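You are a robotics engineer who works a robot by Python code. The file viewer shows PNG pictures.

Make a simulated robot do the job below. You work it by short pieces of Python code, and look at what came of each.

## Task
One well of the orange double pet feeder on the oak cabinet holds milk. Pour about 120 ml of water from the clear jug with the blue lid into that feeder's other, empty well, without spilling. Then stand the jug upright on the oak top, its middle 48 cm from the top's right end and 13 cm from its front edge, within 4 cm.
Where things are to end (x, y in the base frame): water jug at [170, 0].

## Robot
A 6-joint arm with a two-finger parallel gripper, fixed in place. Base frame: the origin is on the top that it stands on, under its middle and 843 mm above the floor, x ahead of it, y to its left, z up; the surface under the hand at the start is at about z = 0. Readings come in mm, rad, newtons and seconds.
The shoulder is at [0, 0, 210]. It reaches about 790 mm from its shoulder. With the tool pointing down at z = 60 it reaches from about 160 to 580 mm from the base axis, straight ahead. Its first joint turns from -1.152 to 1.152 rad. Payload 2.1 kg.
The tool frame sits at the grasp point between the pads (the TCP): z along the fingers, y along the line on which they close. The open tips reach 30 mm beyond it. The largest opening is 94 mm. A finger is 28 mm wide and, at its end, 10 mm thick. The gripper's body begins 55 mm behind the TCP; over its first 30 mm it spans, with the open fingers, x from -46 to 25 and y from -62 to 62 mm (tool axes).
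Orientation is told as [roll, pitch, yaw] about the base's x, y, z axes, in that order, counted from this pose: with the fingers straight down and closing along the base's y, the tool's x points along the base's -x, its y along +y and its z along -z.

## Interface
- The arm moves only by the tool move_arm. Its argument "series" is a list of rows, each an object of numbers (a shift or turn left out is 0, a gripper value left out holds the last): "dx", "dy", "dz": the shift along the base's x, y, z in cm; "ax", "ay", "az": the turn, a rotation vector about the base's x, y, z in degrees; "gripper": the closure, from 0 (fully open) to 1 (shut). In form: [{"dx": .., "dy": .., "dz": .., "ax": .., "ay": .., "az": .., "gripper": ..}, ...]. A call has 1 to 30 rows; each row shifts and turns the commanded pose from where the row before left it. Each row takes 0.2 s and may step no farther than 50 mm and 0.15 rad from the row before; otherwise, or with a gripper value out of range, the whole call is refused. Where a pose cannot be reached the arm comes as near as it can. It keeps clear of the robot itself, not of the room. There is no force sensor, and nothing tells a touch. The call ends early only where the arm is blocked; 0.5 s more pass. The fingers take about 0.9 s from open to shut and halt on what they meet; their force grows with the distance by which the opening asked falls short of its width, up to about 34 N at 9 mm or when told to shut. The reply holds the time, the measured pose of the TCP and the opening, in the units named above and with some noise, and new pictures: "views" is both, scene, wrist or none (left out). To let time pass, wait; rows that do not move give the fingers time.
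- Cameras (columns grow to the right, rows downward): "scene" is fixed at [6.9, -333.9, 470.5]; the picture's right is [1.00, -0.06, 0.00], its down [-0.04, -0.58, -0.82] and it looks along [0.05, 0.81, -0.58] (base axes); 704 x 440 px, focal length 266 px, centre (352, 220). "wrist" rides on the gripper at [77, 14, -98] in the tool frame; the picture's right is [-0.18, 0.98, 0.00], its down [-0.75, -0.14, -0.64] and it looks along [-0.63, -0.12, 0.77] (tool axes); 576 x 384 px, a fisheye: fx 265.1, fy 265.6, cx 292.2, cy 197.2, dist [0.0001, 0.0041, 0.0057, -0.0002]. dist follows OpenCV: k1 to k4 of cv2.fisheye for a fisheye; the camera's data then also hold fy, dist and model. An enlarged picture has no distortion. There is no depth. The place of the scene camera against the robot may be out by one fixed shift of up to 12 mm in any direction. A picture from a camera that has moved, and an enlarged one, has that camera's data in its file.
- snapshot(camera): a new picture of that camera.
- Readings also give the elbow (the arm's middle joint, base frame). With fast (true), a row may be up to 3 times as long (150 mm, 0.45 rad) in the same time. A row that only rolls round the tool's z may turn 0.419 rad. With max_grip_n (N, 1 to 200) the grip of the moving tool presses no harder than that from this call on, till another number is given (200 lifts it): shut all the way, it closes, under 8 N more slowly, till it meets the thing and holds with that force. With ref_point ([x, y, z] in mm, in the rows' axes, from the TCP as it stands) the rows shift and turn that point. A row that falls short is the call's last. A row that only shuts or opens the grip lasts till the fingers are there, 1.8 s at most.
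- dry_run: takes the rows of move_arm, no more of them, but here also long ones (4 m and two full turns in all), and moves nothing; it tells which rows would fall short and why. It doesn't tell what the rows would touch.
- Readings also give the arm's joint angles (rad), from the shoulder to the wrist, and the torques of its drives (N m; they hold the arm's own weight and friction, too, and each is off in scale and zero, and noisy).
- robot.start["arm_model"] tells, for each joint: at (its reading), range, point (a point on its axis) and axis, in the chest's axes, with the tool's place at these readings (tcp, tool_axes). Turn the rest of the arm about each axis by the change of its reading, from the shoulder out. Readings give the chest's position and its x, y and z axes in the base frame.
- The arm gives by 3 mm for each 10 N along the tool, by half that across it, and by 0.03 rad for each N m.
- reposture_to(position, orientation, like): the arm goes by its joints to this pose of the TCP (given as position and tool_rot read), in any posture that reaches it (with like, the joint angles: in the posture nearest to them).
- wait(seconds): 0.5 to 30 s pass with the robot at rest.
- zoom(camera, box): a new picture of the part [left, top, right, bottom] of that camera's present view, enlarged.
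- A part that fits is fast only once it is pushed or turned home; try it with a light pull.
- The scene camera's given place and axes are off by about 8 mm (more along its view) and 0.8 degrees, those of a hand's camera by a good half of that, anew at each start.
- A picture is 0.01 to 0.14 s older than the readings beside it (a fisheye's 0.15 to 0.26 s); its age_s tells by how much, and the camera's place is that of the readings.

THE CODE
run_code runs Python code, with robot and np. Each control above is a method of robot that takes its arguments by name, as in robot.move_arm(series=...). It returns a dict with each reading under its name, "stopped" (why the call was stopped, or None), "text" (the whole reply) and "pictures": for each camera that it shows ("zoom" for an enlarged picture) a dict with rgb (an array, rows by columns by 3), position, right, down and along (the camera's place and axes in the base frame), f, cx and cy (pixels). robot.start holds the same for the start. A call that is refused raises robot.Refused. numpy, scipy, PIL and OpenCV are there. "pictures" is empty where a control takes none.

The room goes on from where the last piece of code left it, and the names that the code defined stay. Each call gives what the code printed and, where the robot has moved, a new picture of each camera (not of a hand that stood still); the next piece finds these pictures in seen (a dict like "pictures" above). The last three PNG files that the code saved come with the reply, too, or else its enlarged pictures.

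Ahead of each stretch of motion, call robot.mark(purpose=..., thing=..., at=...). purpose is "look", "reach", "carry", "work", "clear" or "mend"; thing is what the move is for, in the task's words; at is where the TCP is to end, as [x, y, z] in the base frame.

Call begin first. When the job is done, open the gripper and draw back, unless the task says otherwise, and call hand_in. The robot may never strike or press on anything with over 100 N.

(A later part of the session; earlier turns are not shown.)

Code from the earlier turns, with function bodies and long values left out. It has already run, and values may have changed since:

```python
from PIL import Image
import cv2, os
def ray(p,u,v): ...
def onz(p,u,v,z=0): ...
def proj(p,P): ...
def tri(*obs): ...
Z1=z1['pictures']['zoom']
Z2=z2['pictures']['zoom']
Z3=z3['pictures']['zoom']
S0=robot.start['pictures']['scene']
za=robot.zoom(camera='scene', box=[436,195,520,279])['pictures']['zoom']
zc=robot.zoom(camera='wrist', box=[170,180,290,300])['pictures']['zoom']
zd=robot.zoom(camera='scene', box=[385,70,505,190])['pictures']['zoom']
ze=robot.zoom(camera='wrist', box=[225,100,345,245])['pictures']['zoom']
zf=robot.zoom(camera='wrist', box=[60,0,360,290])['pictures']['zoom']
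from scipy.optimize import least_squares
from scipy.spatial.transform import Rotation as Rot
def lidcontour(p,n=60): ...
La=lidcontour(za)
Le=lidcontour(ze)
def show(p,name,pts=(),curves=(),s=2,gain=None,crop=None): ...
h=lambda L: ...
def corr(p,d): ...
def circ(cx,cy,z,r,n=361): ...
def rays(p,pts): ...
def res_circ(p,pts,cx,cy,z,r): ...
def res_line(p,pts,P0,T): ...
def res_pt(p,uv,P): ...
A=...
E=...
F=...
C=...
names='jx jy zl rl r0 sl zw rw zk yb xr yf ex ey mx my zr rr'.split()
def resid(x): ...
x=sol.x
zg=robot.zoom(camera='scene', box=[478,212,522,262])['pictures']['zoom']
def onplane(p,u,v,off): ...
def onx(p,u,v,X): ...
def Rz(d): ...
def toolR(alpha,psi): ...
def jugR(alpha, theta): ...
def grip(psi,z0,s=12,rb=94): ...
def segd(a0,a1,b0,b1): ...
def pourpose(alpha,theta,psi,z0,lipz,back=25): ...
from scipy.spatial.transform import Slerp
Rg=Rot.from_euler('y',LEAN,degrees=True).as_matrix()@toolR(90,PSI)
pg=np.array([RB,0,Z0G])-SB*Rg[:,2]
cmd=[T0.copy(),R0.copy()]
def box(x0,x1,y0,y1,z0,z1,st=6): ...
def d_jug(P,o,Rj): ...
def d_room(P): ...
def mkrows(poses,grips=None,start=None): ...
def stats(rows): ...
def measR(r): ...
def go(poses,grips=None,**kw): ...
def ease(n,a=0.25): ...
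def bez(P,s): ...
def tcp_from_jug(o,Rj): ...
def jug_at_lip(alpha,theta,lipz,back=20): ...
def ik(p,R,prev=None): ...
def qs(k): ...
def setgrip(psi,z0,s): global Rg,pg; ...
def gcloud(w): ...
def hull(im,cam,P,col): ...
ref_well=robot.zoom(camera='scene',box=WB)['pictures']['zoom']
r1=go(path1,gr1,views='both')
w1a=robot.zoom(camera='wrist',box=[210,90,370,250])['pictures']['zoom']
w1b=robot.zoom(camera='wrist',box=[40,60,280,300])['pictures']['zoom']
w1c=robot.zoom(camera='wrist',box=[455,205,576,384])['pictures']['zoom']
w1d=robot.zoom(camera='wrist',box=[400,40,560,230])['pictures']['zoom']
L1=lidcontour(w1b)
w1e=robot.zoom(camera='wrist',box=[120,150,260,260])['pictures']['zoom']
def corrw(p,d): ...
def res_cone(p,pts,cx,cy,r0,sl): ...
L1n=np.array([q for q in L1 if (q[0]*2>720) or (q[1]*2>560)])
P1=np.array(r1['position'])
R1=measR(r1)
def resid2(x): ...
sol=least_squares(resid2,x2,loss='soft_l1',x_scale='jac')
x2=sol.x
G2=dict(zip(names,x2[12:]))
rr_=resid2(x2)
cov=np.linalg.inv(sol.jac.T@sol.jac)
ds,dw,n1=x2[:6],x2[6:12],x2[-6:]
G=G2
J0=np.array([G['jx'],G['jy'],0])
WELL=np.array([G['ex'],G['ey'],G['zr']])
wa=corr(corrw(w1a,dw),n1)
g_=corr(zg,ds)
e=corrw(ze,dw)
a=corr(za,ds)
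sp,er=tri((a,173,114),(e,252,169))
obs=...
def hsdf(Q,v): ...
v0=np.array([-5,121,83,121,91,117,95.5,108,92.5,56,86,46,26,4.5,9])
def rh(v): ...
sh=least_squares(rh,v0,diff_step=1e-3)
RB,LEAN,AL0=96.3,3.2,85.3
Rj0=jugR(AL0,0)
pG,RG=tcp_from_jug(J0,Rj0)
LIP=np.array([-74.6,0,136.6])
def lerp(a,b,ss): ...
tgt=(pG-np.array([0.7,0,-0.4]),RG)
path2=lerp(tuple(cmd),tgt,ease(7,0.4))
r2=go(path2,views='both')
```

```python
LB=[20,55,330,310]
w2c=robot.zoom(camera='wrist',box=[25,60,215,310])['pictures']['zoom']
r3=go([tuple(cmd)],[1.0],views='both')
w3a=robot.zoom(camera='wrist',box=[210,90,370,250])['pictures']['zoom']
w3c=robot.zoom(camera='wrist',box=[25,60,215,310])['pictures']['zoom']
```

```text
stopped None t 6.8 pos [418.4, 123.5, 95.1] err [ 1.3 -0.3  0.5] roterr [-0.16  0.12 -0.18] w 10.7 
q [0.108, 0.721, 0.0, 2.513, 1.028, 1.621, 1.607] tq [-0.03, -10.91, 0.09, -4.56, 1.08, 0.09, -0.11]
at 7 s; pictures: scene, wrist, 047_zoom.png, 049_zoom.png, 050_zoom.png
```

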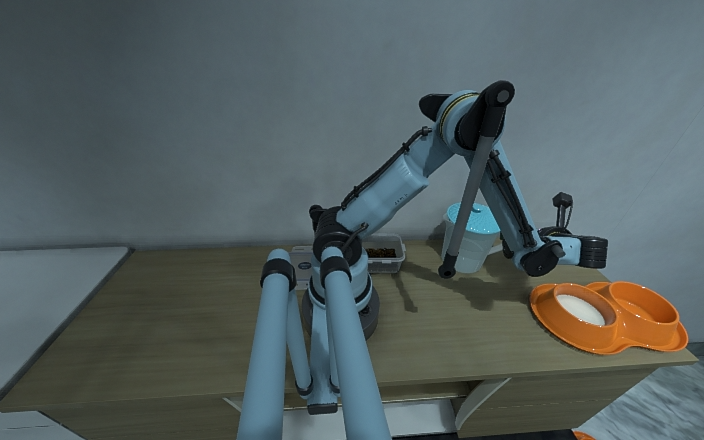

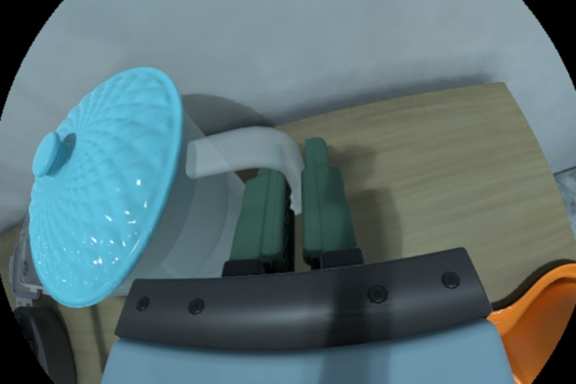

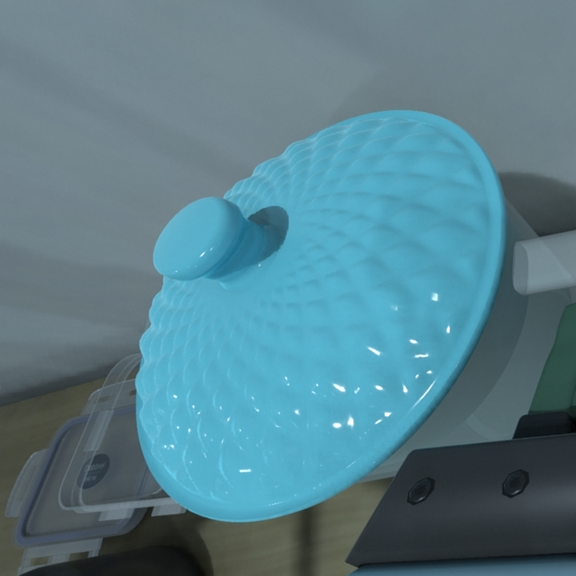

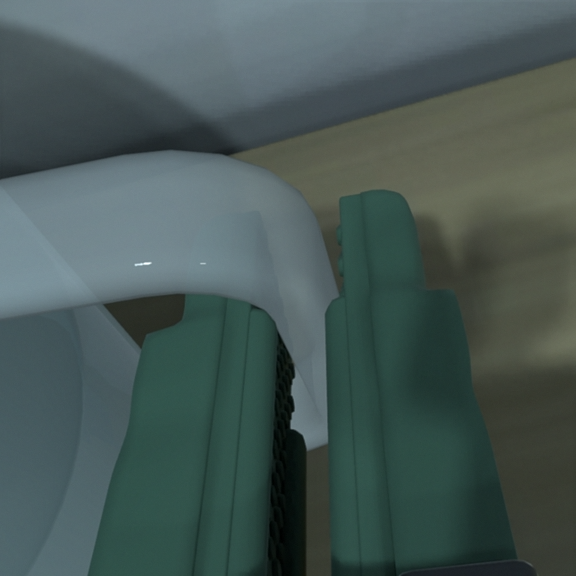

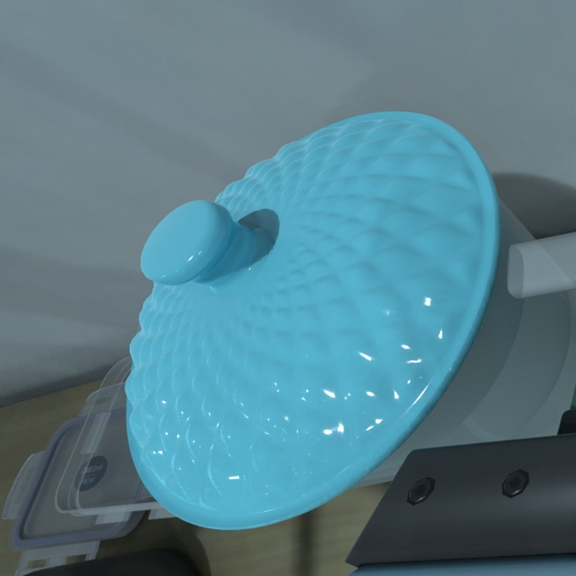

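```python
robot.mark(purpose='carry',thing='water jug',at=[580,-220,170])
path3=lerp(tuple(cmd),(cmd[0]+[0,0,30],cmd[1]),ease(5,0.5))
r4=go(path3,views='both')
w4a=robot.zoom(camera='wrist',box=[210,90,370,250])['pictures']['zoom']
w4c=robot.zoom(camera='wrist',box=[25,60,215,310])['pictures']['zoom']
s4a=robot.zoom(camera='scene',box=[430,180,530,280])['pictures']['zoom']
```

```text
stopped None t 8.2 pos [417.1, 123.9, 125.4] err [-0.   0.1  0.8] roterr [-0.18 -0.7   0.05] w 8.0 
q [0.106, 0.623, 0.0, 2.423, 1.028, 1.614, 1.595] tq [0.04, -11.03, 0.34, -6.22, 2.33, 0.43, 0.52]
at 8 s; pictures: scene, wrist, 053_zoom.png, 054_zoom.png, 055_zoom.png
```

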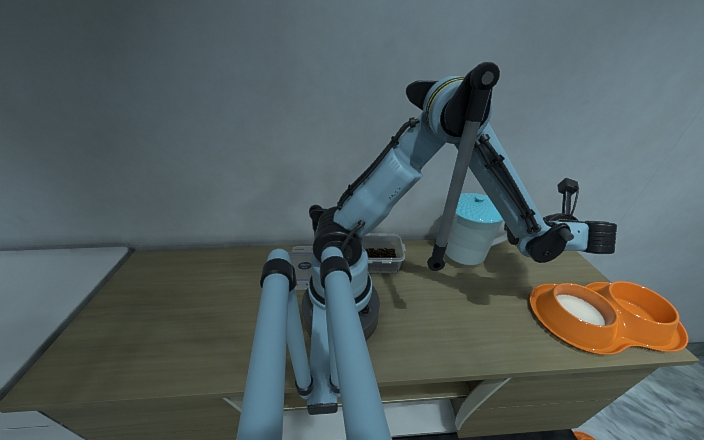

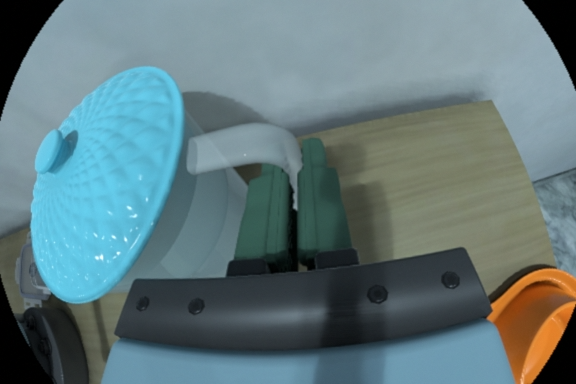

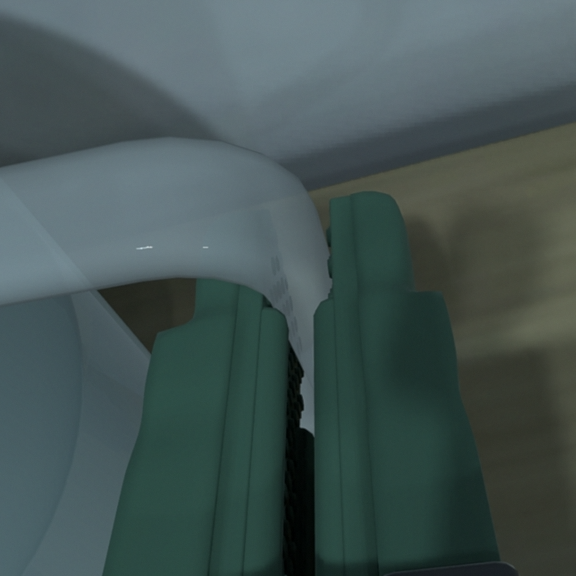

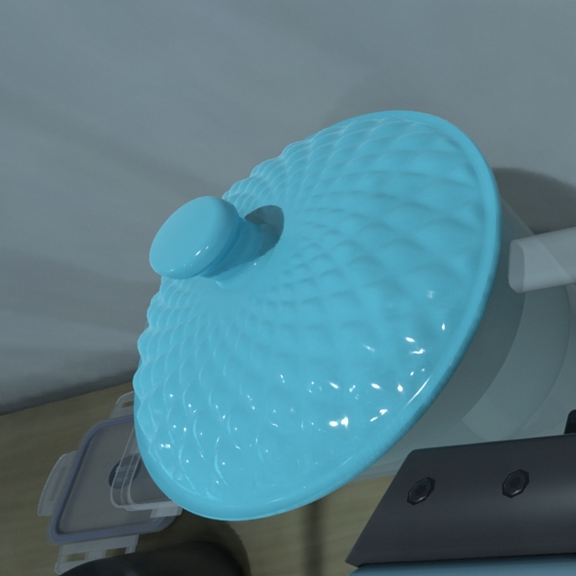

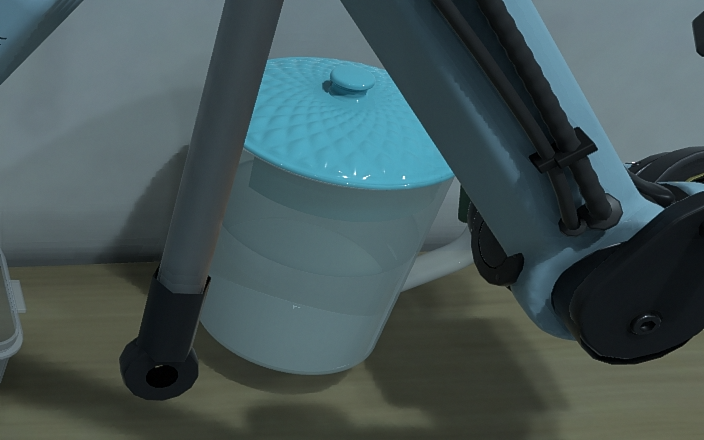

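```python
def tojug(p,o,Rj):
    q=dict(p);q['position']=(np.array(p['position'])-o)@Rj
    for k in('right','down','along'): q[k]=np.array(p[k])@Rj
    return q
CB=np.array([[-0.1849,0.9827,0],[0,0,0],[0,0,0]])
def camtool(p,P,R):   # camera expressed in the tool frame
    return tojug(p,P,R)
# camera in tool frame (constant), from the start reading
Rs=measR(robot.start);
camT=[camtool(corrw(r['pictures']['wrist'],dw),np.array(r['position']),measR(r)) for r in (robot.start,r1,r2,r3,r4)]
print([c['position'].round(1) for c in camT])
cT={k:np.mean([c[k] for c in camT],0) for k in('position','right','down','along')}
def intool(p):
    q=dict(p);q.update(cT);return q
def lidpts(p):
    L=lidcontour(p,120);cam=tojug(intool(p),-Rg.T@pg,Rg.T)
    X=np.array([onz(cam,u,v,G['zl']) for u,v in L]);az=np.degrees(np.arctan2(X[:,1],X[:,0]));r=np.hypot(X[:,0],X[:,1])
    return L[(az>-125)&(az<62)&(np.abs(r-63.5)<8)]
def inhand(p,knob,att):
    L=lidpts(p);c=intool(p)
    def pose(v):
        Rd=Rot.from_rotvec(np.radians(v[3:])).as_matrix();b=np.array([RB,0,86.]);o=b+v[:3]-Rd@b
        return Rg.T@(o-pg),Rg.T@Rd
    def f(v):
        cam=tojug(c,*pose(v))
        return np.r_[res_circ(cam,L,0,0,G['zl'],G['rl'])/.6,res_pt(cam,knob,[0,0,G['zk']])/.4,res_pt(cam,att,[56.5,0,122])/.5,v[:3]/[.7,2,2],v[3:]/4]
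    s=least_squares(f,np.zeros(6),loss='soft_l1');print('shift',s.x[:3].round(1),'rot',s.x[3:].round(2),'rms',np.sqrt((s.fun**2).mean()).round(2));return pose(s.x),s.x
_=inhand(w2c,(191,238),(521,267));_=inhand(w3c,(178,242),(515,271));(oT,RT),v4=inhand(w4c,(187,237),(517,266))
P4,R4=np.array(r4['position']),measR(r4);print(P4+R4@oT,np.degrees(Rot.from_matrix(Rj0.T@R4@RT).as_rotvec()))
# volume model
gx=np.arange(-80,60,1.)+.5;gy=np.arange(-60,60,1.)+.5;gz=np.arange(3,137,1.)+.5
X,Y,Zz=np.meshgrid(gx,gy,gz,indexing='ij');rin=G['rw']+G['sl']*(Zz-G['zw'])
ang=np.arctan2(Y,-X);bulge=15.5*np.clip((Zz-108)/28.6,0,1)**2*np.clip(1-np.abs(ang)/0.45,0,1)**1.3
ins=np.hypot(X,Y)<rin+bulge;PX,PZ=X[ins],Zz[ins];print('sl',G['sl'],'V0',(PZ<G['zw']).sum()/1e3,'cap',ins.sum()/1e3)
def vmax(th,lip=(-73.3,136.6)):
    t=np.radians(th);return (((PX-lip[0])*np.sin(t)+(PZ-lip[1])*np.cos(t))<0).sum()/1e3
print([(t,round(vmax(t))) for t in range(34,54)])
```

```text
[array([ 76.4,  10.8, -90.6]), array([ 77.6,  12.4, -91.4]), array([ 76.2,  10.4, -92.2]), array([ 76.1,  10.4, -92.3]), array([ 75.5,  12.6, -90.5])]
shift [-0.6  3.4 -2.3] rot [-0.09 -0.15  1.11] rms 0.46
shift [-1.6  1.7 -1.3] rot [-0.03 -0.16  0.87] rms 0.47
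shift [-1.5  3.8 -1.8] rot [-0.32 -0.4   1.22] rms 0.52
[322.15598424 146.4381589   27.4443139 ] [-0.45030159 -1.10681912  1.26352371]
sl 0.06251774916009036 V0 600.228 cap 1190.742
[(34, 710), (35, 693), (36, 676), (37, 658), (38, 640), (39, 622), (40, 603), (41, 584), (42, 564), (43, 544), (44, 524), (45, 504), (46, 481), (47, 459), (48, 436), (49, 412), (50, 389), (51, 366), (52, 344), (53, 322)]
at 8 s; pictures: none, as the robot has not moved
```

```python
def jcloud():
    L=[circ(0,0,z,50.3+.0625*z,72) for z in np.linspace(0,136,28)]+[circ(0,0,138,63.5,72),circ(0,0,0,35,40),circ(0,0,0,18,20),[[-74.6,0,136.6],[-68,0,128],[-62,0,118],[98,0,55],[90,0,42],[70,0,30]]]
    return np.vstack(L)
JC=jcloud()
sm=lambda s,a,b:(lambda t:t*t*(3-2*t))(np.clip((s-a)/(b-a),0,1))
ALP=-3.0;CJ=np.array([0,0,70.])
Rj_now=cmd[1]@Rg.T;o_now=cmd[0]-Rj_now@pg
oE,RjE=jug_at_lip(ALP,33,108,back=20);c0=o_now+Rj_now@CJ;c3=oE+RjE@CJ;print(c0,c3)
ss=ease(30,0.3);jp=[]
for s in ss:
    Rj=jugR(AL0+(ALP-AL0)*(0.5*s+0.5*sm(s,0,.85)),33*sm(s,0.55,1.0))
    c=bez([c0,c0+[45,-40,95],[560,-135,215],c3],s);jp.append((c-Rj@CJ,Rj))
path4=[tcp_from_jug(*k) for k in jp]
cs=np.array([c0,c0]+[o+Rj@CJ for o,Rj in jp]+[c3]);acc=np.diff(cs,2,axis=0)/0.04/1000
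for i,((o,Rj),(p,R)) in enumerate(zip(jp,path4)):
    print((o+Rj@LIP).round(0),round(float(np.degrees(np.arccos(Rj[2,2])))),qs(ik(p,R)),d_room(JC@Rj.T+o),np.linalg.norm(acc[i]).round(2))
print(stats(mkrows(path4)),robot.dry_run(series=mkrows(path4))['text'])
```

```text
[321.81032189 145.35880672 100.4       ] [ 598.65735354 -161.41317576   92.77461219]
[248. 151. 167.] 0 [0.11 0.62 2.42 1.03 1.62 1.61] {'table': 30, 'feeder': 111, 'wall': 31, 'base': 219, 'box': 101} 0.0
[248. 151. 168.] 0 [0.11 0.62 2.41 1.03 1.62 1.61] {'table': 31, 'feeder': 111, 'wall': 31, 'base': 219, 'box': 102} 0.03
[249. 151. 171.] 0 [0.11 0.61 2.41 1.03 1.62 1.61] {'table': 34, 'feeder': 110, 'wall': 32, 'base': 220, 'box': 103} 0.05
[252. 149. 175.] 0 [0.12 0.6  2.39 1.03 1.61 1.61] {'table': 38, 'feeder': 107, 'wall': 35, 'base': 221, 'box': 106} 0.06
[256. 147. 181.] 0 [0.14 0.58 2.37 1.03 1.6  1.62] {'table': 44, 'feeder': 103, 'wall': 39, 'base': 224, 'box': 110} 0.07
[263. 144. 189.] 0 [0.16 0.56 2.34 1.03 1.59 1.62] {'table': 52, 'feeder': 97, 'wall': 45, 'base': 228, 'box': 117} 0.09
[272. 139. 199.] 0 [0.19 0.53 2.31 1.03 1.57 1.63] {'table': 61, 'feeder': 90, 'wall': 54, 'base': 233, 'box': 126} 0.09
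[284. 132. 208.] 0 [0.23 0.51 2.27 1.03 1.55 1.65] {'table': 71, 'feeder': 83, 'wall': 66, 'base': 241, 'box': 137} 0.09
[299. 123. 217.] 0 [0.27 0.49 2.24 1.03 1.51 1.67] {'table': 80, 'feeder': 76, 'wall': 80, 'base': 251, 'box': 151} 0.08
[315. 113. 225.] 0 [0.31 0.47 2.21 1.03 1.48 1.69] {'table': 88, 'feeder': 65, 'wall': 96, 'base': 262, 'box': 167} 0.06
[334. 102. 232.] 0 [0.36 0.46 2.18 1.02 1.43 1.72] {'table': 94, 'feeder': 53, 'wall': 113, 'base': 273, 'box': 185} 0.05
[354.  90. 237.] 0 [0.4  0.45 2.16 1.02 1.38 1.75] {'table': 100, 'feeder': 48, 'wall': 131, 'base': 286, 'box': 204} 0.04
[375.  77. 241.] 0 [0.44 0.45 2.14 1.01 1.33 1.78] {'table': 104, 'feeder': 52, 'wall': 150, 'base': 301, 'box': 225} 0.04
[397.  63. 243.] 0 [0.47 0.45 2.13 1.   1.27 1.82] {'table': 106, 'feeder': 54, 'wall': 170, 'base': 317, 'box': 247} 0.04
[419.  48. 245.] 0 [0.5  0.46 2.12 0.99 1.21 1.86] {'table': 108, 'feeder': 56, 'wall': 189, 'base': 334, 'box': 269} 0.04
[442.  32. 244.] 0 [0.52 0.48 2.12 0.97 1.15 1.91] {'table': 107, 'feeder': 55, 'wall': 207, 'base': 351, 'box': 291} 0.04
[465.  17. 241.] 1 [0.53 0.49 2.11 0.94 1.07 1.95] {'table': 105, 'feeder': 53, 'wall': 222, 'base': 369, 'box': 314} 0.04
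[486.   4. 234.] 4 [0.53 0.48 2.11 0.9  0.98 1.97] {'table': 99, 'feeder': 47, 'wall': 235, 'base': 386, 'box': 338} 0.04
[506.  -8. 224.] 8 [0.52 0.48 2.1  0.84 0.88 2.  ] {'table': 91, 'feeder': 39, 'wall': 247, 'base': 402, 'box': 361} 0.05
[526. -18. 210.] 12 [0.51 0.48 2.1  0.76 0.78 2.02] {'table': 81, 'feeder': 29, 'wall': 258, 'base': 418, 'box': 382} 0.05
[544. -28. 193.] 18 [0.48 0.49 2.11 0.66 0.68 2.07] {'table': 70, 'feeder': 20, 'wall': 268, 'base': 433, 'box': 398} 0.06
[560. -38. 175.] 23 [0.46 0.51 2.12 0.54 0.6  2.12] {'table': 58, 'feeder': 22, 'wall': 277, 'base': 447, 'box': 407} 0.07
[574. -46. 157.] 27 [0.44 0.54 2.14 0.42 0.54 2.19] {'table': 46, 'feeder': 27, 'wall': 286, 'base': 459, 'box': 415} 0.09
[584. -52. 141.] 30 [0.42 0.57 2.17 0.31 0.5  2.26] {'table': 36, 'feeder': 23, 'wall': 292, 'base': 468, 'box': 421} 0.09
[592. -57. 128.] 32 [0.4  0.6  2.19 0.22 0.48 2.33] {'table': 31, 'feeder': 22, 'wall': 296, 'base': 474, 'box': 425} 0.09
[598. -60. 119.] 33 [0.39 0.63 2.21 0.15 0.47 2.39] {'table': 28, 'feeder': 20, 'wall': 299, 'base': 476, 'box': 428} 0.08
[601. -62. 113.] 33 [0.39 0.64 2.22 0.12 0.47 2.42] {'table': 26, 'feeder': 18, 'wall': 301, 'base': 477, 'box': 430} 0.08
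[603. -62. 110.] 33 [0.39 0.65 2.23 0.1  0.47 2.44] {'table': 25, 'feeder': 17, 'wall': 302, 'base': 478, 'box': 431} 0.07
[604. -63. 108.] 33 [0.39 0.66 2.24 0.09 0.47 2.45] {'table': 25, 'feeder': 17, 'wall': 302, 'base': 479, 'box': 431} 0.05
[604. -63. 108.] 33 [0.39 0.66 2.24 0.09 0.47 2.45] {'table': 25, 'feeder': 17, 'wall': 302, 'base': 479, 'box': 431} 0.03
(30, np.float64(27.4), np.float64(0.111)) every row is in reach
at 8 s; pictures: scene, wrist
```

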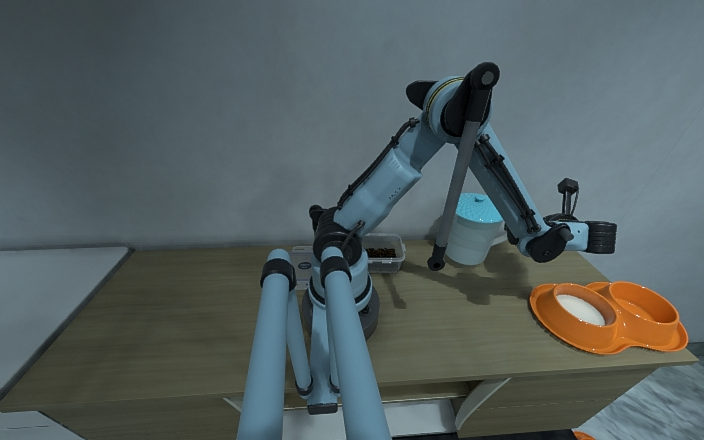

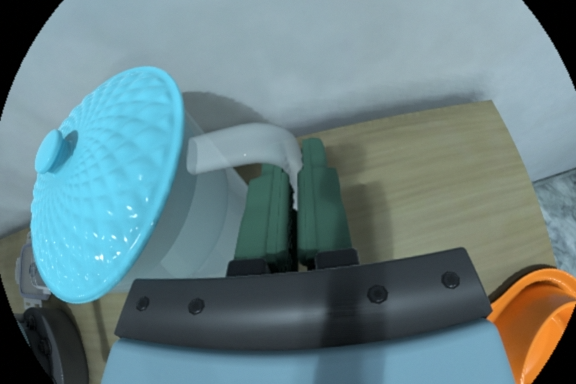

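```python
jp=[]
for s in ss:
    Rj=jugR(AL0+(ALP-AL0)*(0.5*s+0.5*sm(s,0,.85)),33*sm(s,0.58,1.0))
    c=bez([c0,c0+[45,-40,95],[578,-150,218],c3],s);jp.append((c-Rj@CJ,Rj))
path4=[tcp_from_jug(*k) for k in jp]
print([d_room(JC@Rj.T+o)['feeder'] for o,Rj in jp],stats(mkrows(path4)))
assert 'every row' in robot.dry_run(series=mkrows(path4))['text']
robot.mark(purpose='carry',thing='water jug',at=[round(float(v)) for v in path4[-1][0]])
r5=go(path4,views='both')
s5=robot.zoom(camera='scene',box=[590,240,704,370])['pictures']['zoom']
w5c=robot.zoom(camera='wrist',box=[25,60,215,310])['pictures']['zoom']
w5d=robot.zoom(camera='wrist',box=[0,130,110,300])['pictures']['zoom']
```

```text
[111, 111, 110, 107, 103, 97, 89, 82, 75, 62, 51, 49, 53, 55, 57, 56, 55, 50, 42, 32, 22, 24, 30, 24, 23, 21, 19, 17, 17, 17] (30, np.float64(28.4), np.float64(0.113))
stopped None t 14.4 pos [582.5, -230.3, 164.9] err [ 1.1 -1.7 -0.9] roterr [-0.03  0.39  0.17] w 8.0 
q [0.389, 0.663, 0.0, 2.234, 0.099, 0.469, 2.442] tq [0.39, -13.27, 0.0, -7.97, 0.63, -2.15, 0.31]
at 15 s; pictures: scene, wrist, 061_zoom.png, 062_zoom.png, 063_zoom.png
```

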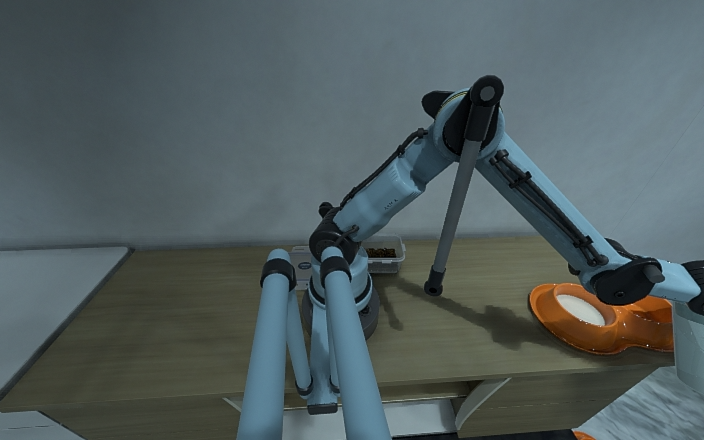

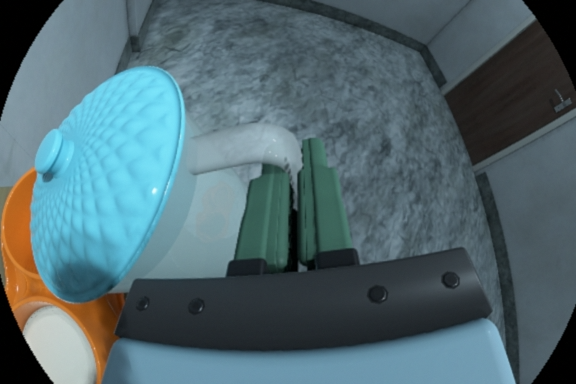

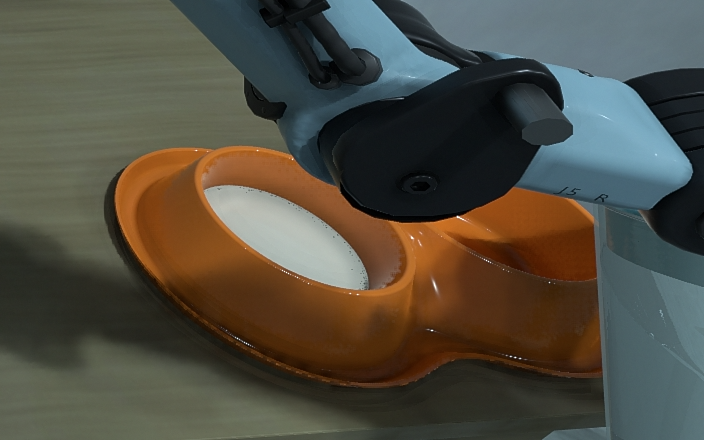

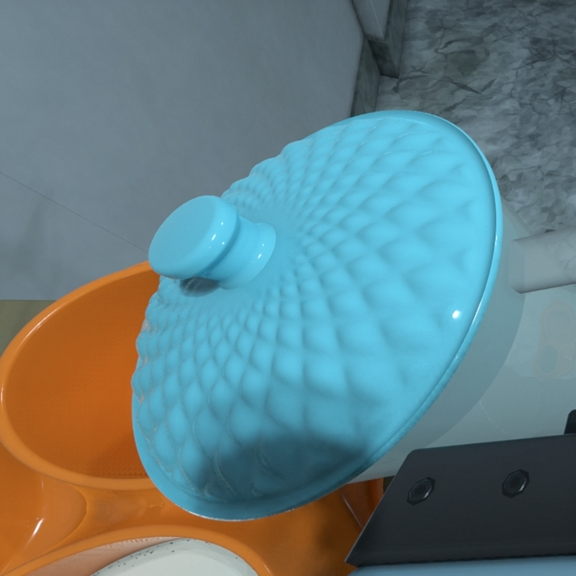

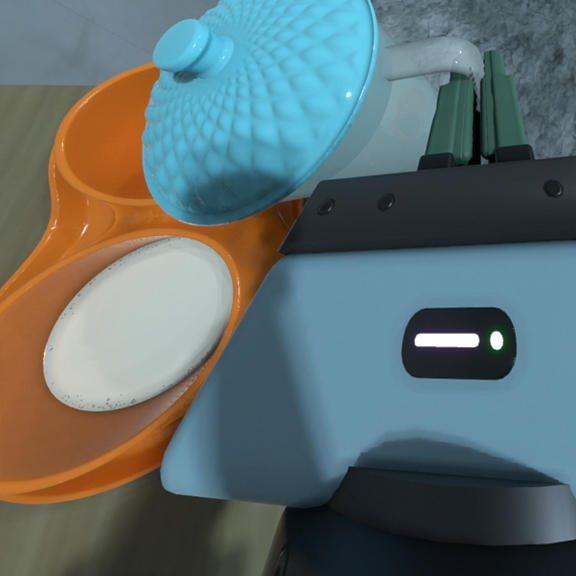

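```python
(oT5,RT5),v5=inhand(w5c,(186,236),(518,266))
def wcam(p): return corrw(p,dw)
c5=wcam(w5c);P5,R5=np.array(r5['position']),measR(r5)
pts=np.array([(150,272),(80,300),(30,345),(8,385),(15,425),(50,462),(100,479),(140,478)],float)
print(np.array([onz(c5,u,v,G['zr']) for u,v in pts]).round(0))
s=least_squares(lambda v:res_circ(c5,pts,v[0],v[1],G['zr'],G['rr']),WELL[:2]);print('well',s.x,s.fun.round(1))
Rj5=R5@Rg.T;o5=P5-Rj5@pg;print('lip',o5+Rj5@LIP,'tilt',np.degrees(np.arccos(Rj5[2,2])),'| by lid fit',P5+R5@(oT5+RT5@LIP))
JB=[105,150,255,300]
w5e=robot.zoom(camera='wrist',box=JB)['pictures']['zoom']
s5b=robot.zoom(camera='scene',box=[630,280,704,400])['pictures']['zoom']
show(w5e,'a.png',gain=(70,150))
show(s5b,'b.png',gain=(20,150))
show(w5c,'c.png',curves=[proj(c5,circ(*WELL,G['rr'])),proj(c5,[o5+Rj5@LIP,(o5+Rj5@LIP)*[1,1,0]+[0,0,6]]),proj(c5,circ(*WELL[:2],25,44))])
```

```text
shift [-2.3  4.4 -3.1] rot [0.16 0.32 0.96] rms 1.78
[[650. -21.  50.]
 [636.  -4.  50.]
 [615.   5.  50.]
 [599.   6.  50.]
 [583.  -0.  50.]
 [568. -13.  50.]
 [559. -27.  50.]
 [558. -38.  50.]]
well [606.30972504 -43.03386547] [ 0.  -0.1  0.3 -0.3  0.2 -0.  -0.5  0.5]
lip [604.0547546  -64.42249604 106.86728507] tilt 33.0530587520914 | by lid fit [605.41287077 -64.01395509 103.9965625 ]
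at 15 s; pictures: a.png, b.png, c.png
```

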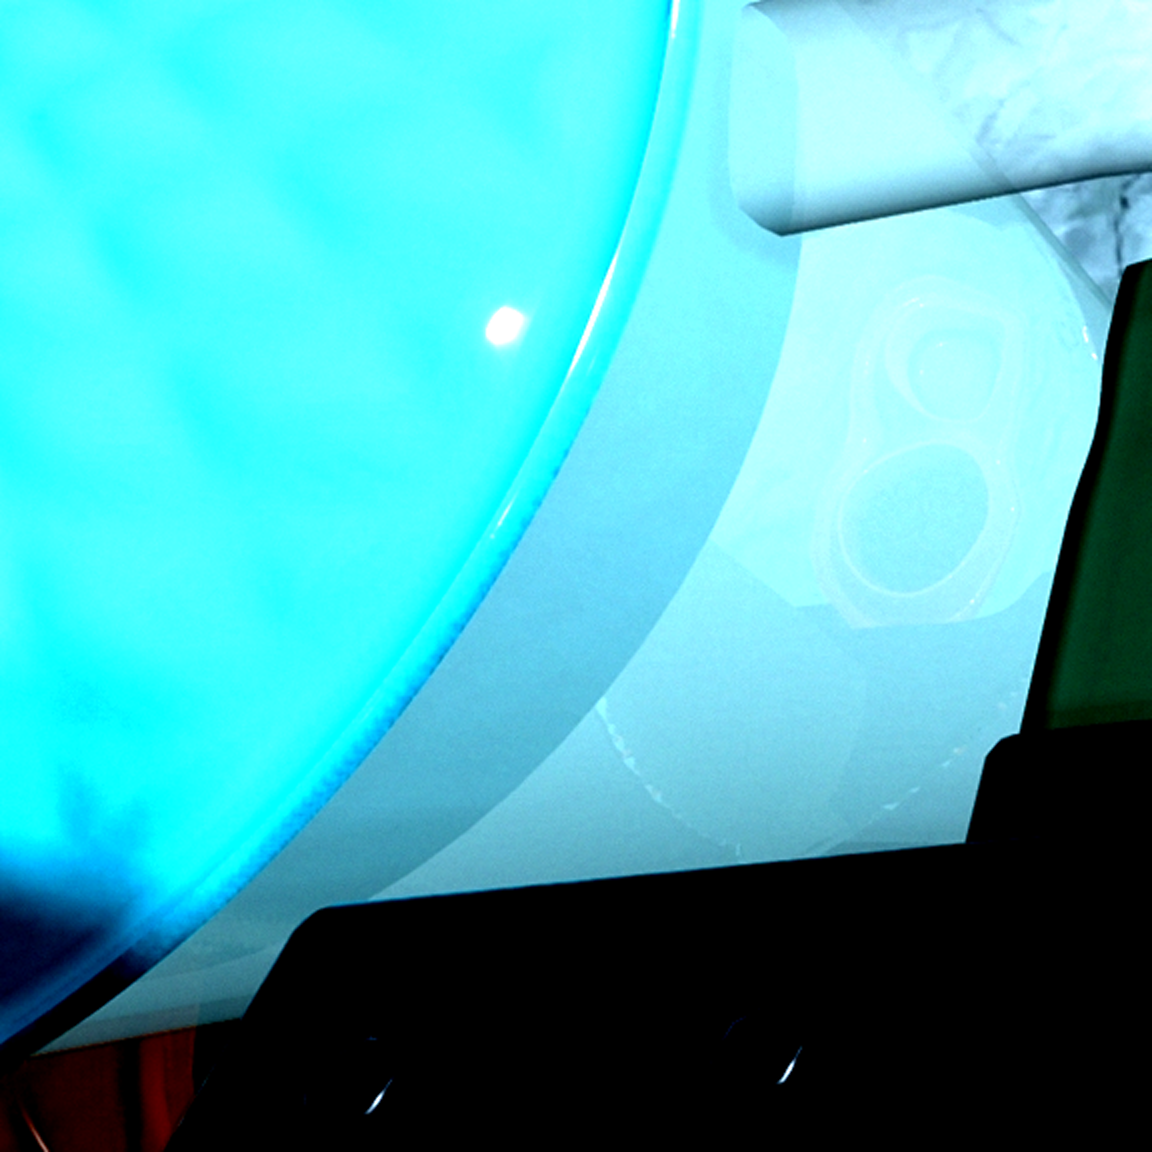

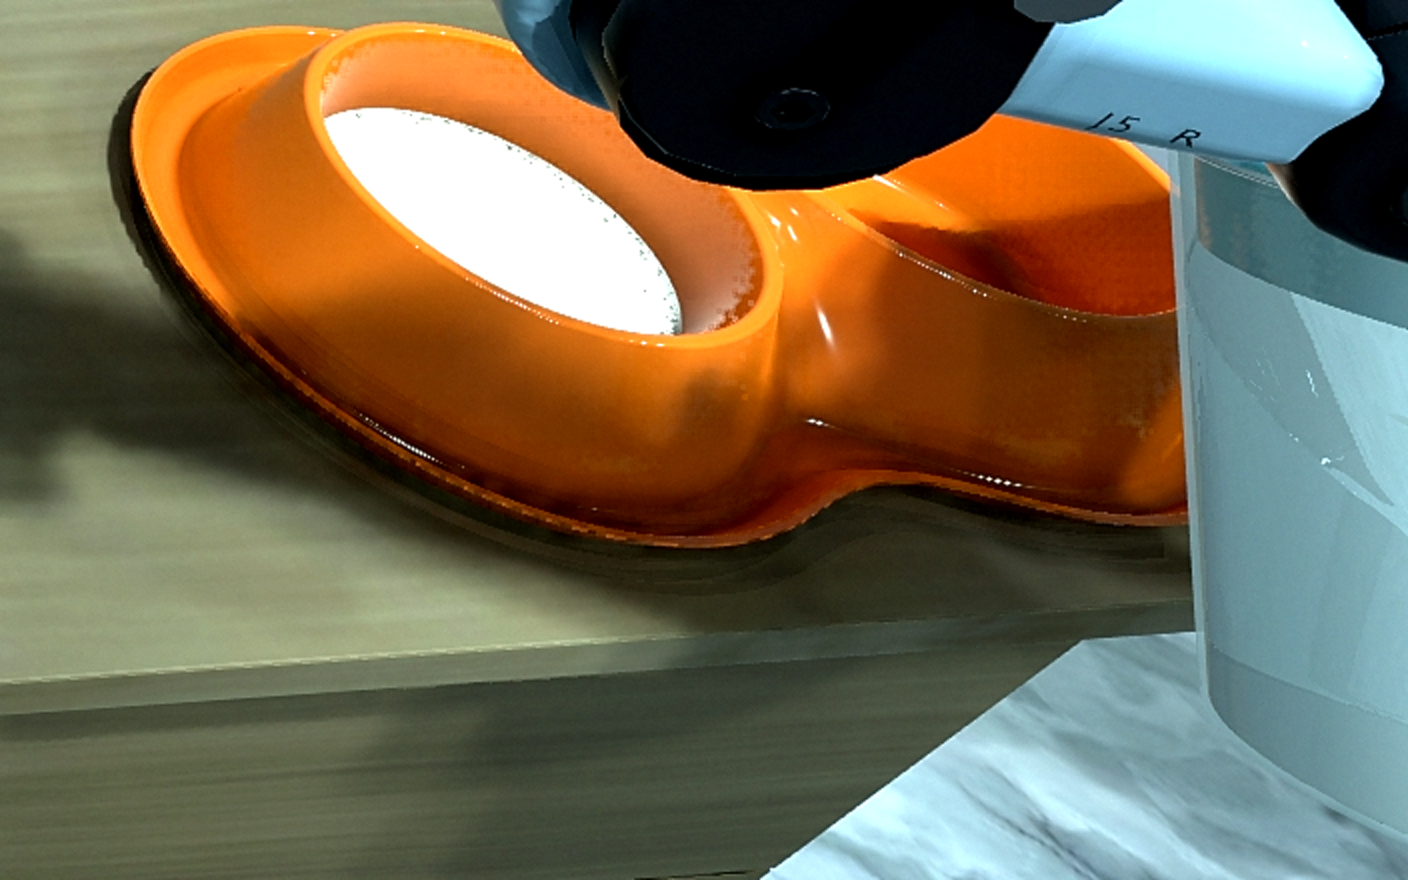

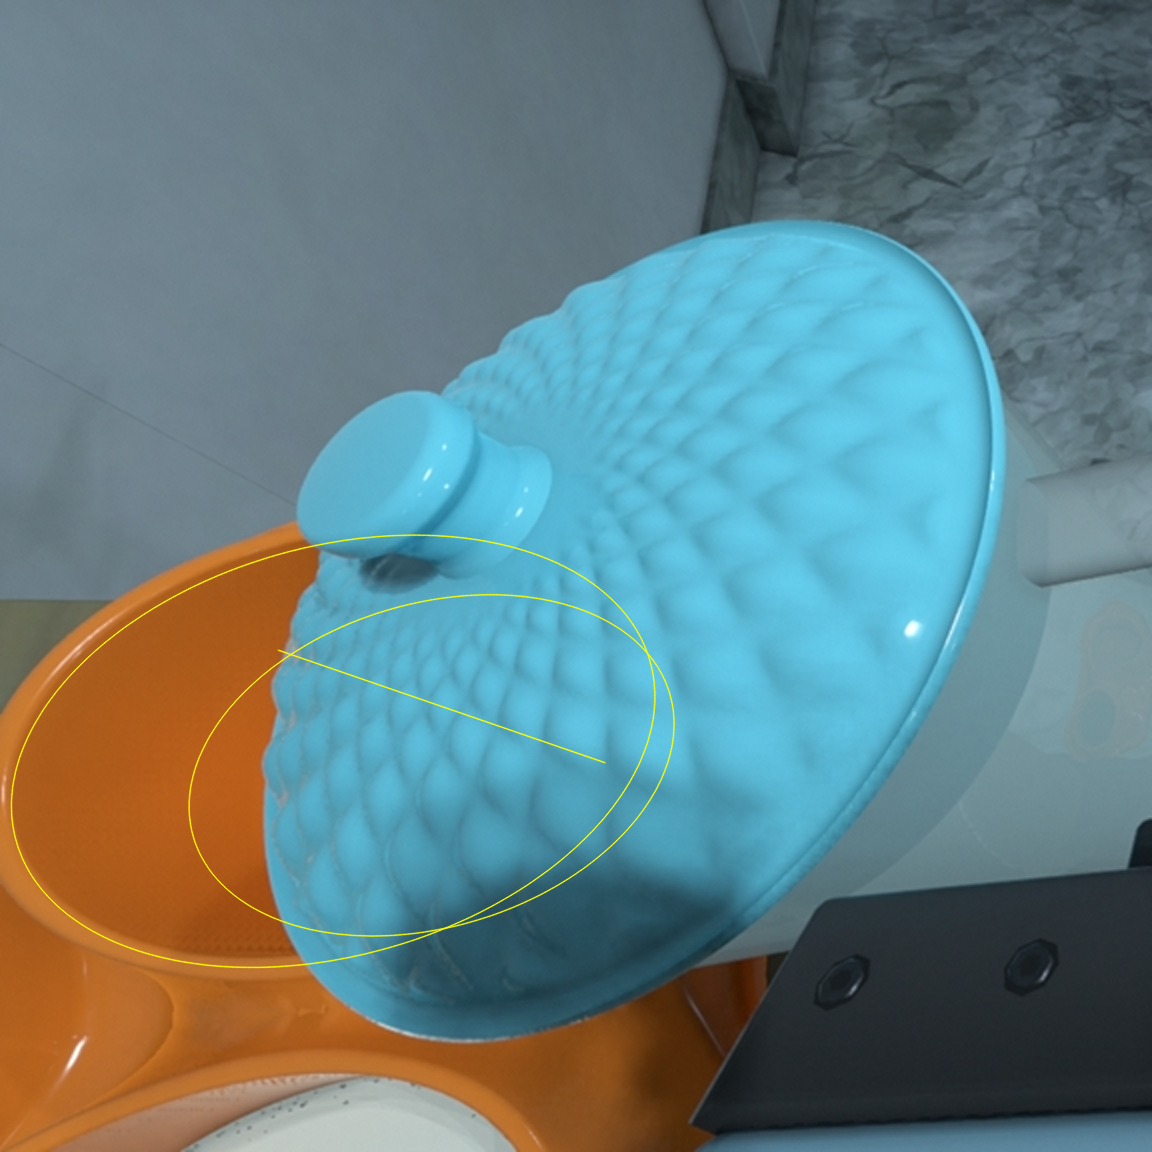

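```python
f2=corr(Z2,ds);wc=corr(corrw(w1c,dw),n1);c5d=wcam(w5d);cc=corrw(zc,dw)
def milkpts(p):
    hsv=cv2.cvtColor(p['rgb'],cv2.COLOR_RGB2HSV);m=((hsv[...,1]<45)&(hsv[...,2]>135)).astype(np.uint8)
    m=cv2.morphologyEx(m,cv2.MORPH_CLOSE,np.ones((5,5),np.uint8));m=cv2.morphologyEx(m,cv2.MORPH_OPEN,np.ones((5,5),np.uint8))
    c=max(cv2.findContours(m,cv2.RETR_EXTERNAL,cv2.CHAIN_APPROX_NONE)[0],key=cv2.contourArea)[:,0,:]+.5
    return c[::8]
Ms=h([(340,266),(385,257),(450,266),(530,295),(600,342),(660,402),(688,460)])
Mw=np.array([(44,360),(52,322),(80,283),(120,254),(150,242),(50,390),(70,406),(100,411),(140,402),(180,378),(215,346)],float)
Mc=np.array([(262,214),(295,231),(326,263),(305,281),(270,291),(238,290)],float)[2:]
s=least_squares(lambda v:np.r_[res_circ(f2,Ms,G['mx'],G['my'],*v[:2]),res_circ(c5d,Mw,G['mx']+1.4,G['my']-.3,*v[:2]),res_circ(cc,Mc,G['mx'],G['my'],*v[:2])],[25,44]);print('milk z,r',s.x,s.fun.round(1))
Fs=h([(778,293),(860,315),(905,335),(945,355)]);Fw=h([(752,205),(800,215),(860,253),(900,290),(945,335)])
s=least_squares(lambda v:np.r_[res_circ(f2,Fs,*WELL[:2],*v),res_circ(wc,Fw,*WELL[:2],*v)],[8,38]);print('fillet hl',s.x,s.fun.round(1))
cur=lambda c,L:[proj(c,circ(*WELL[:2],z,r)) for z,r in L]
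show(w1c,'a.png',gain=(0,230),s=4,crop=(330,60,576,370))
show(ref_well,'b.png',gain=(0,230))
show(w1c,'c.png',gain=(0,230),s=4,crop=(330,60,576,370),curves=cur(wc,[(5,34),(12,42)]))
```

```text
milk z,r [22.17439586 44.24778796] [ 0.1  0.2  0.3 -0.1  0.6  0.4  0.   0.4 -1.1 -2.5 -2.2 -0.9  0.2  0.1
 -0.1 -0.   1.3  1.6  0.9  0.6  0.2  0.2]
fillet hl [ 7.80399488 37.9362948 ] [ 0.3  0.4  0.1 -0.8  0.2 -0.9  0.5  0.9 -0.8]
at 15 s; pictures: a.png, b.png, c.png
```

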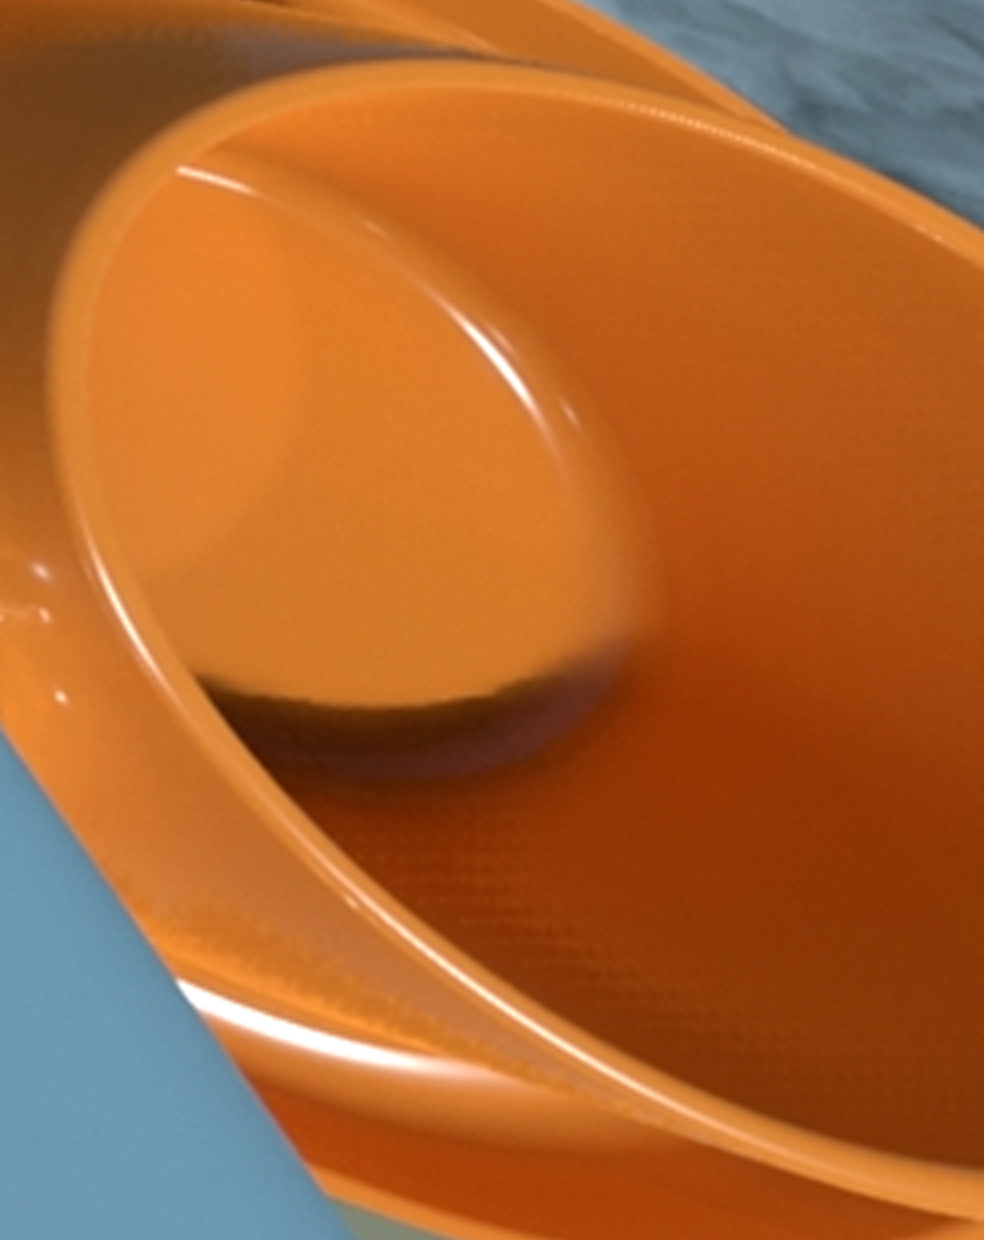

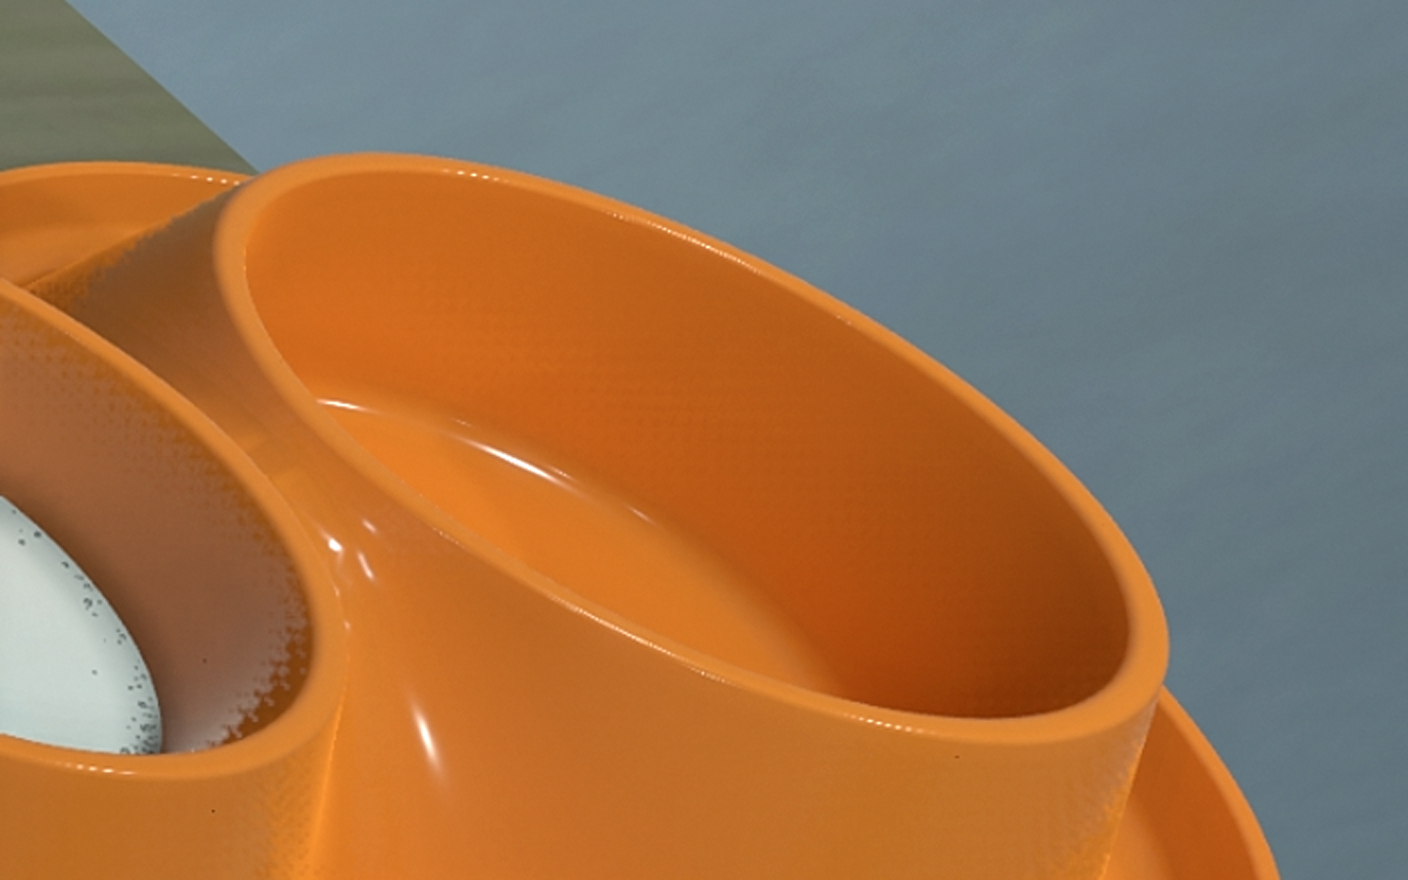

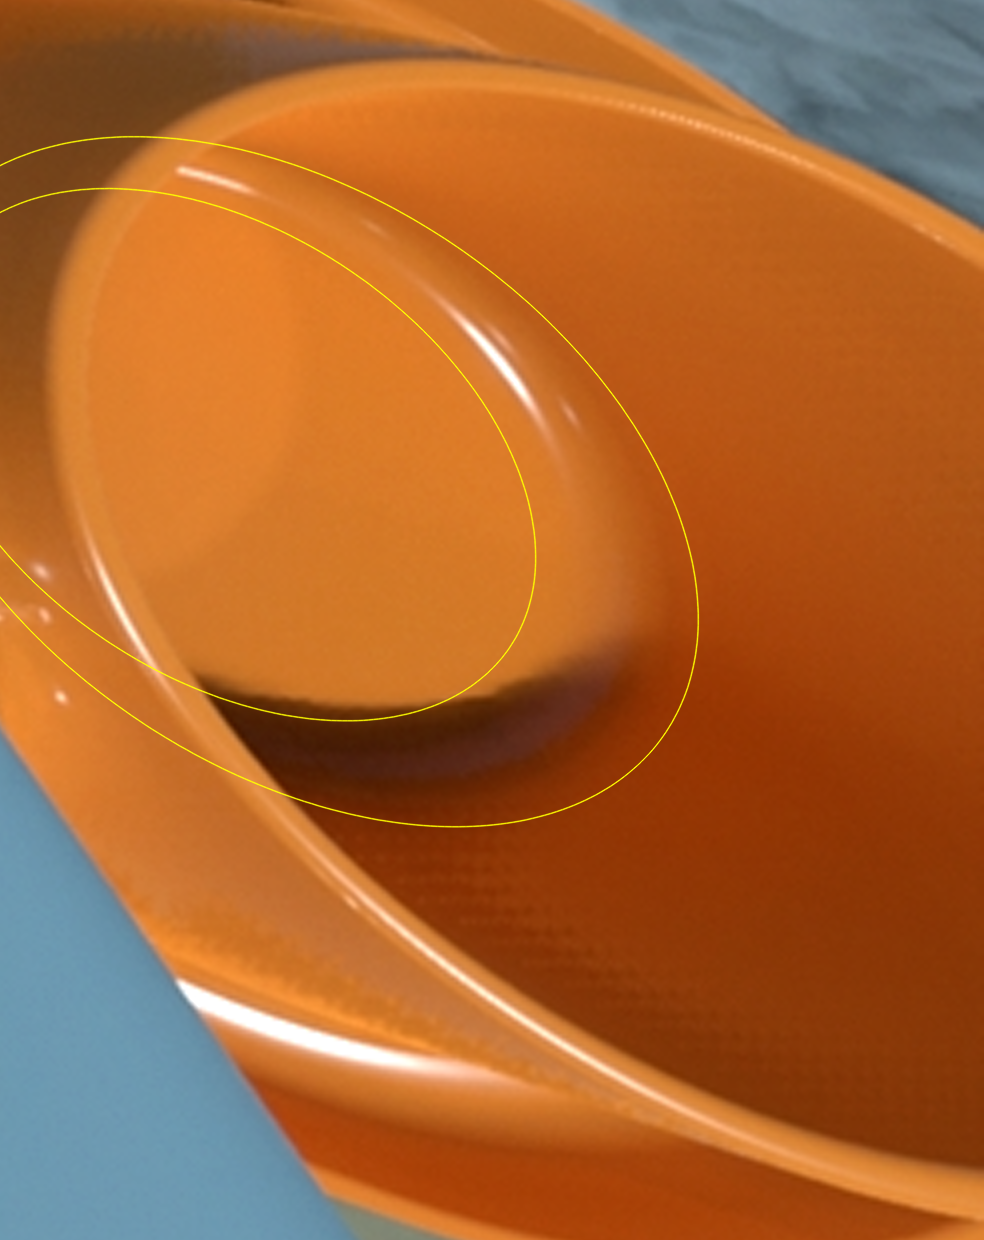

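```python
WELL=np.array([605.7,-42.9,50.2])
def rwell(z): return 44.2+0.175*(z-22)
def vwell(z,zf=5.5):
    zz=np.linspace(zf,z,200);return np.trapezoid(np.pi*rwell(zz)**2,zz)/1e3-2.5
print([(z,round(vwell(z))) for z in range(10,32,2)])
def simcam(p,R,base):
    q=dict(base);q['position']=p+R@cT['position']
    for k in('right','down','along'): q[k]=R@cT[k]
    return q
W5=r5['pictures']['wrist'];tiles=[]
for th,lz in ((44,100),(44,88),(48,92),(48,84)):
    o,Rj=jug_at_lip(ALP,th,lz,19);p,R=tcp_from_jug(o,Rj);c=simcam(p,R,W5)
    print(th,lz,d_room(JC@Rj.T+o),qs(ik(p,R)))
    im=cv2.resize(W5['rgb'],None,fx=3,fy=3).copy()
    for z,col in ((50,(255,255,255)),(26,(0,0,255)),(15,(0,255,0))):
        cv2.polylines(im,[np.round(proj(c,circ(*WELL[:2],z,rwell(z)))*3).astype(np.int32)],False,col,1)
    tiles.append(im[380:960,:330])
Image.fromarray(np.hstack(tiles)).save('a.png')
```

```text
[(10, 22), (12, 33), (14, 45), (16, 56), (18, 68), (20, 80), (22, 92), (24, 105), (26, 117), (28, 130), (30, 143)]
44 100 {'table': 42, 'feeder': 27, 'wall': 301, 'base': 478, 'box': 429} [ 0.32  0.6   2.22 -0.24  0.41  2.62]
44 88 {'table': 34, 'feeder': 18, 'wall': 301, 'base': 476, 'box': 427} [ 0.32  0.63  2.26 -0.24  0.41  2.62]
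48 92 {'table': 44, 'feeder': 25, 'wall': 301, 'base': 477, 'box': 427} [ 0.29  0.6   2.23 -0.38  0.4   2.69]
48 84 {'table': 38, 'feeder': 19, 'wall': 301, 'base': 475, 'box': 426} [ 0.29  0.62  2.26 -0.38  0.4   2.69]
at 15 s; pictures: a.png
```

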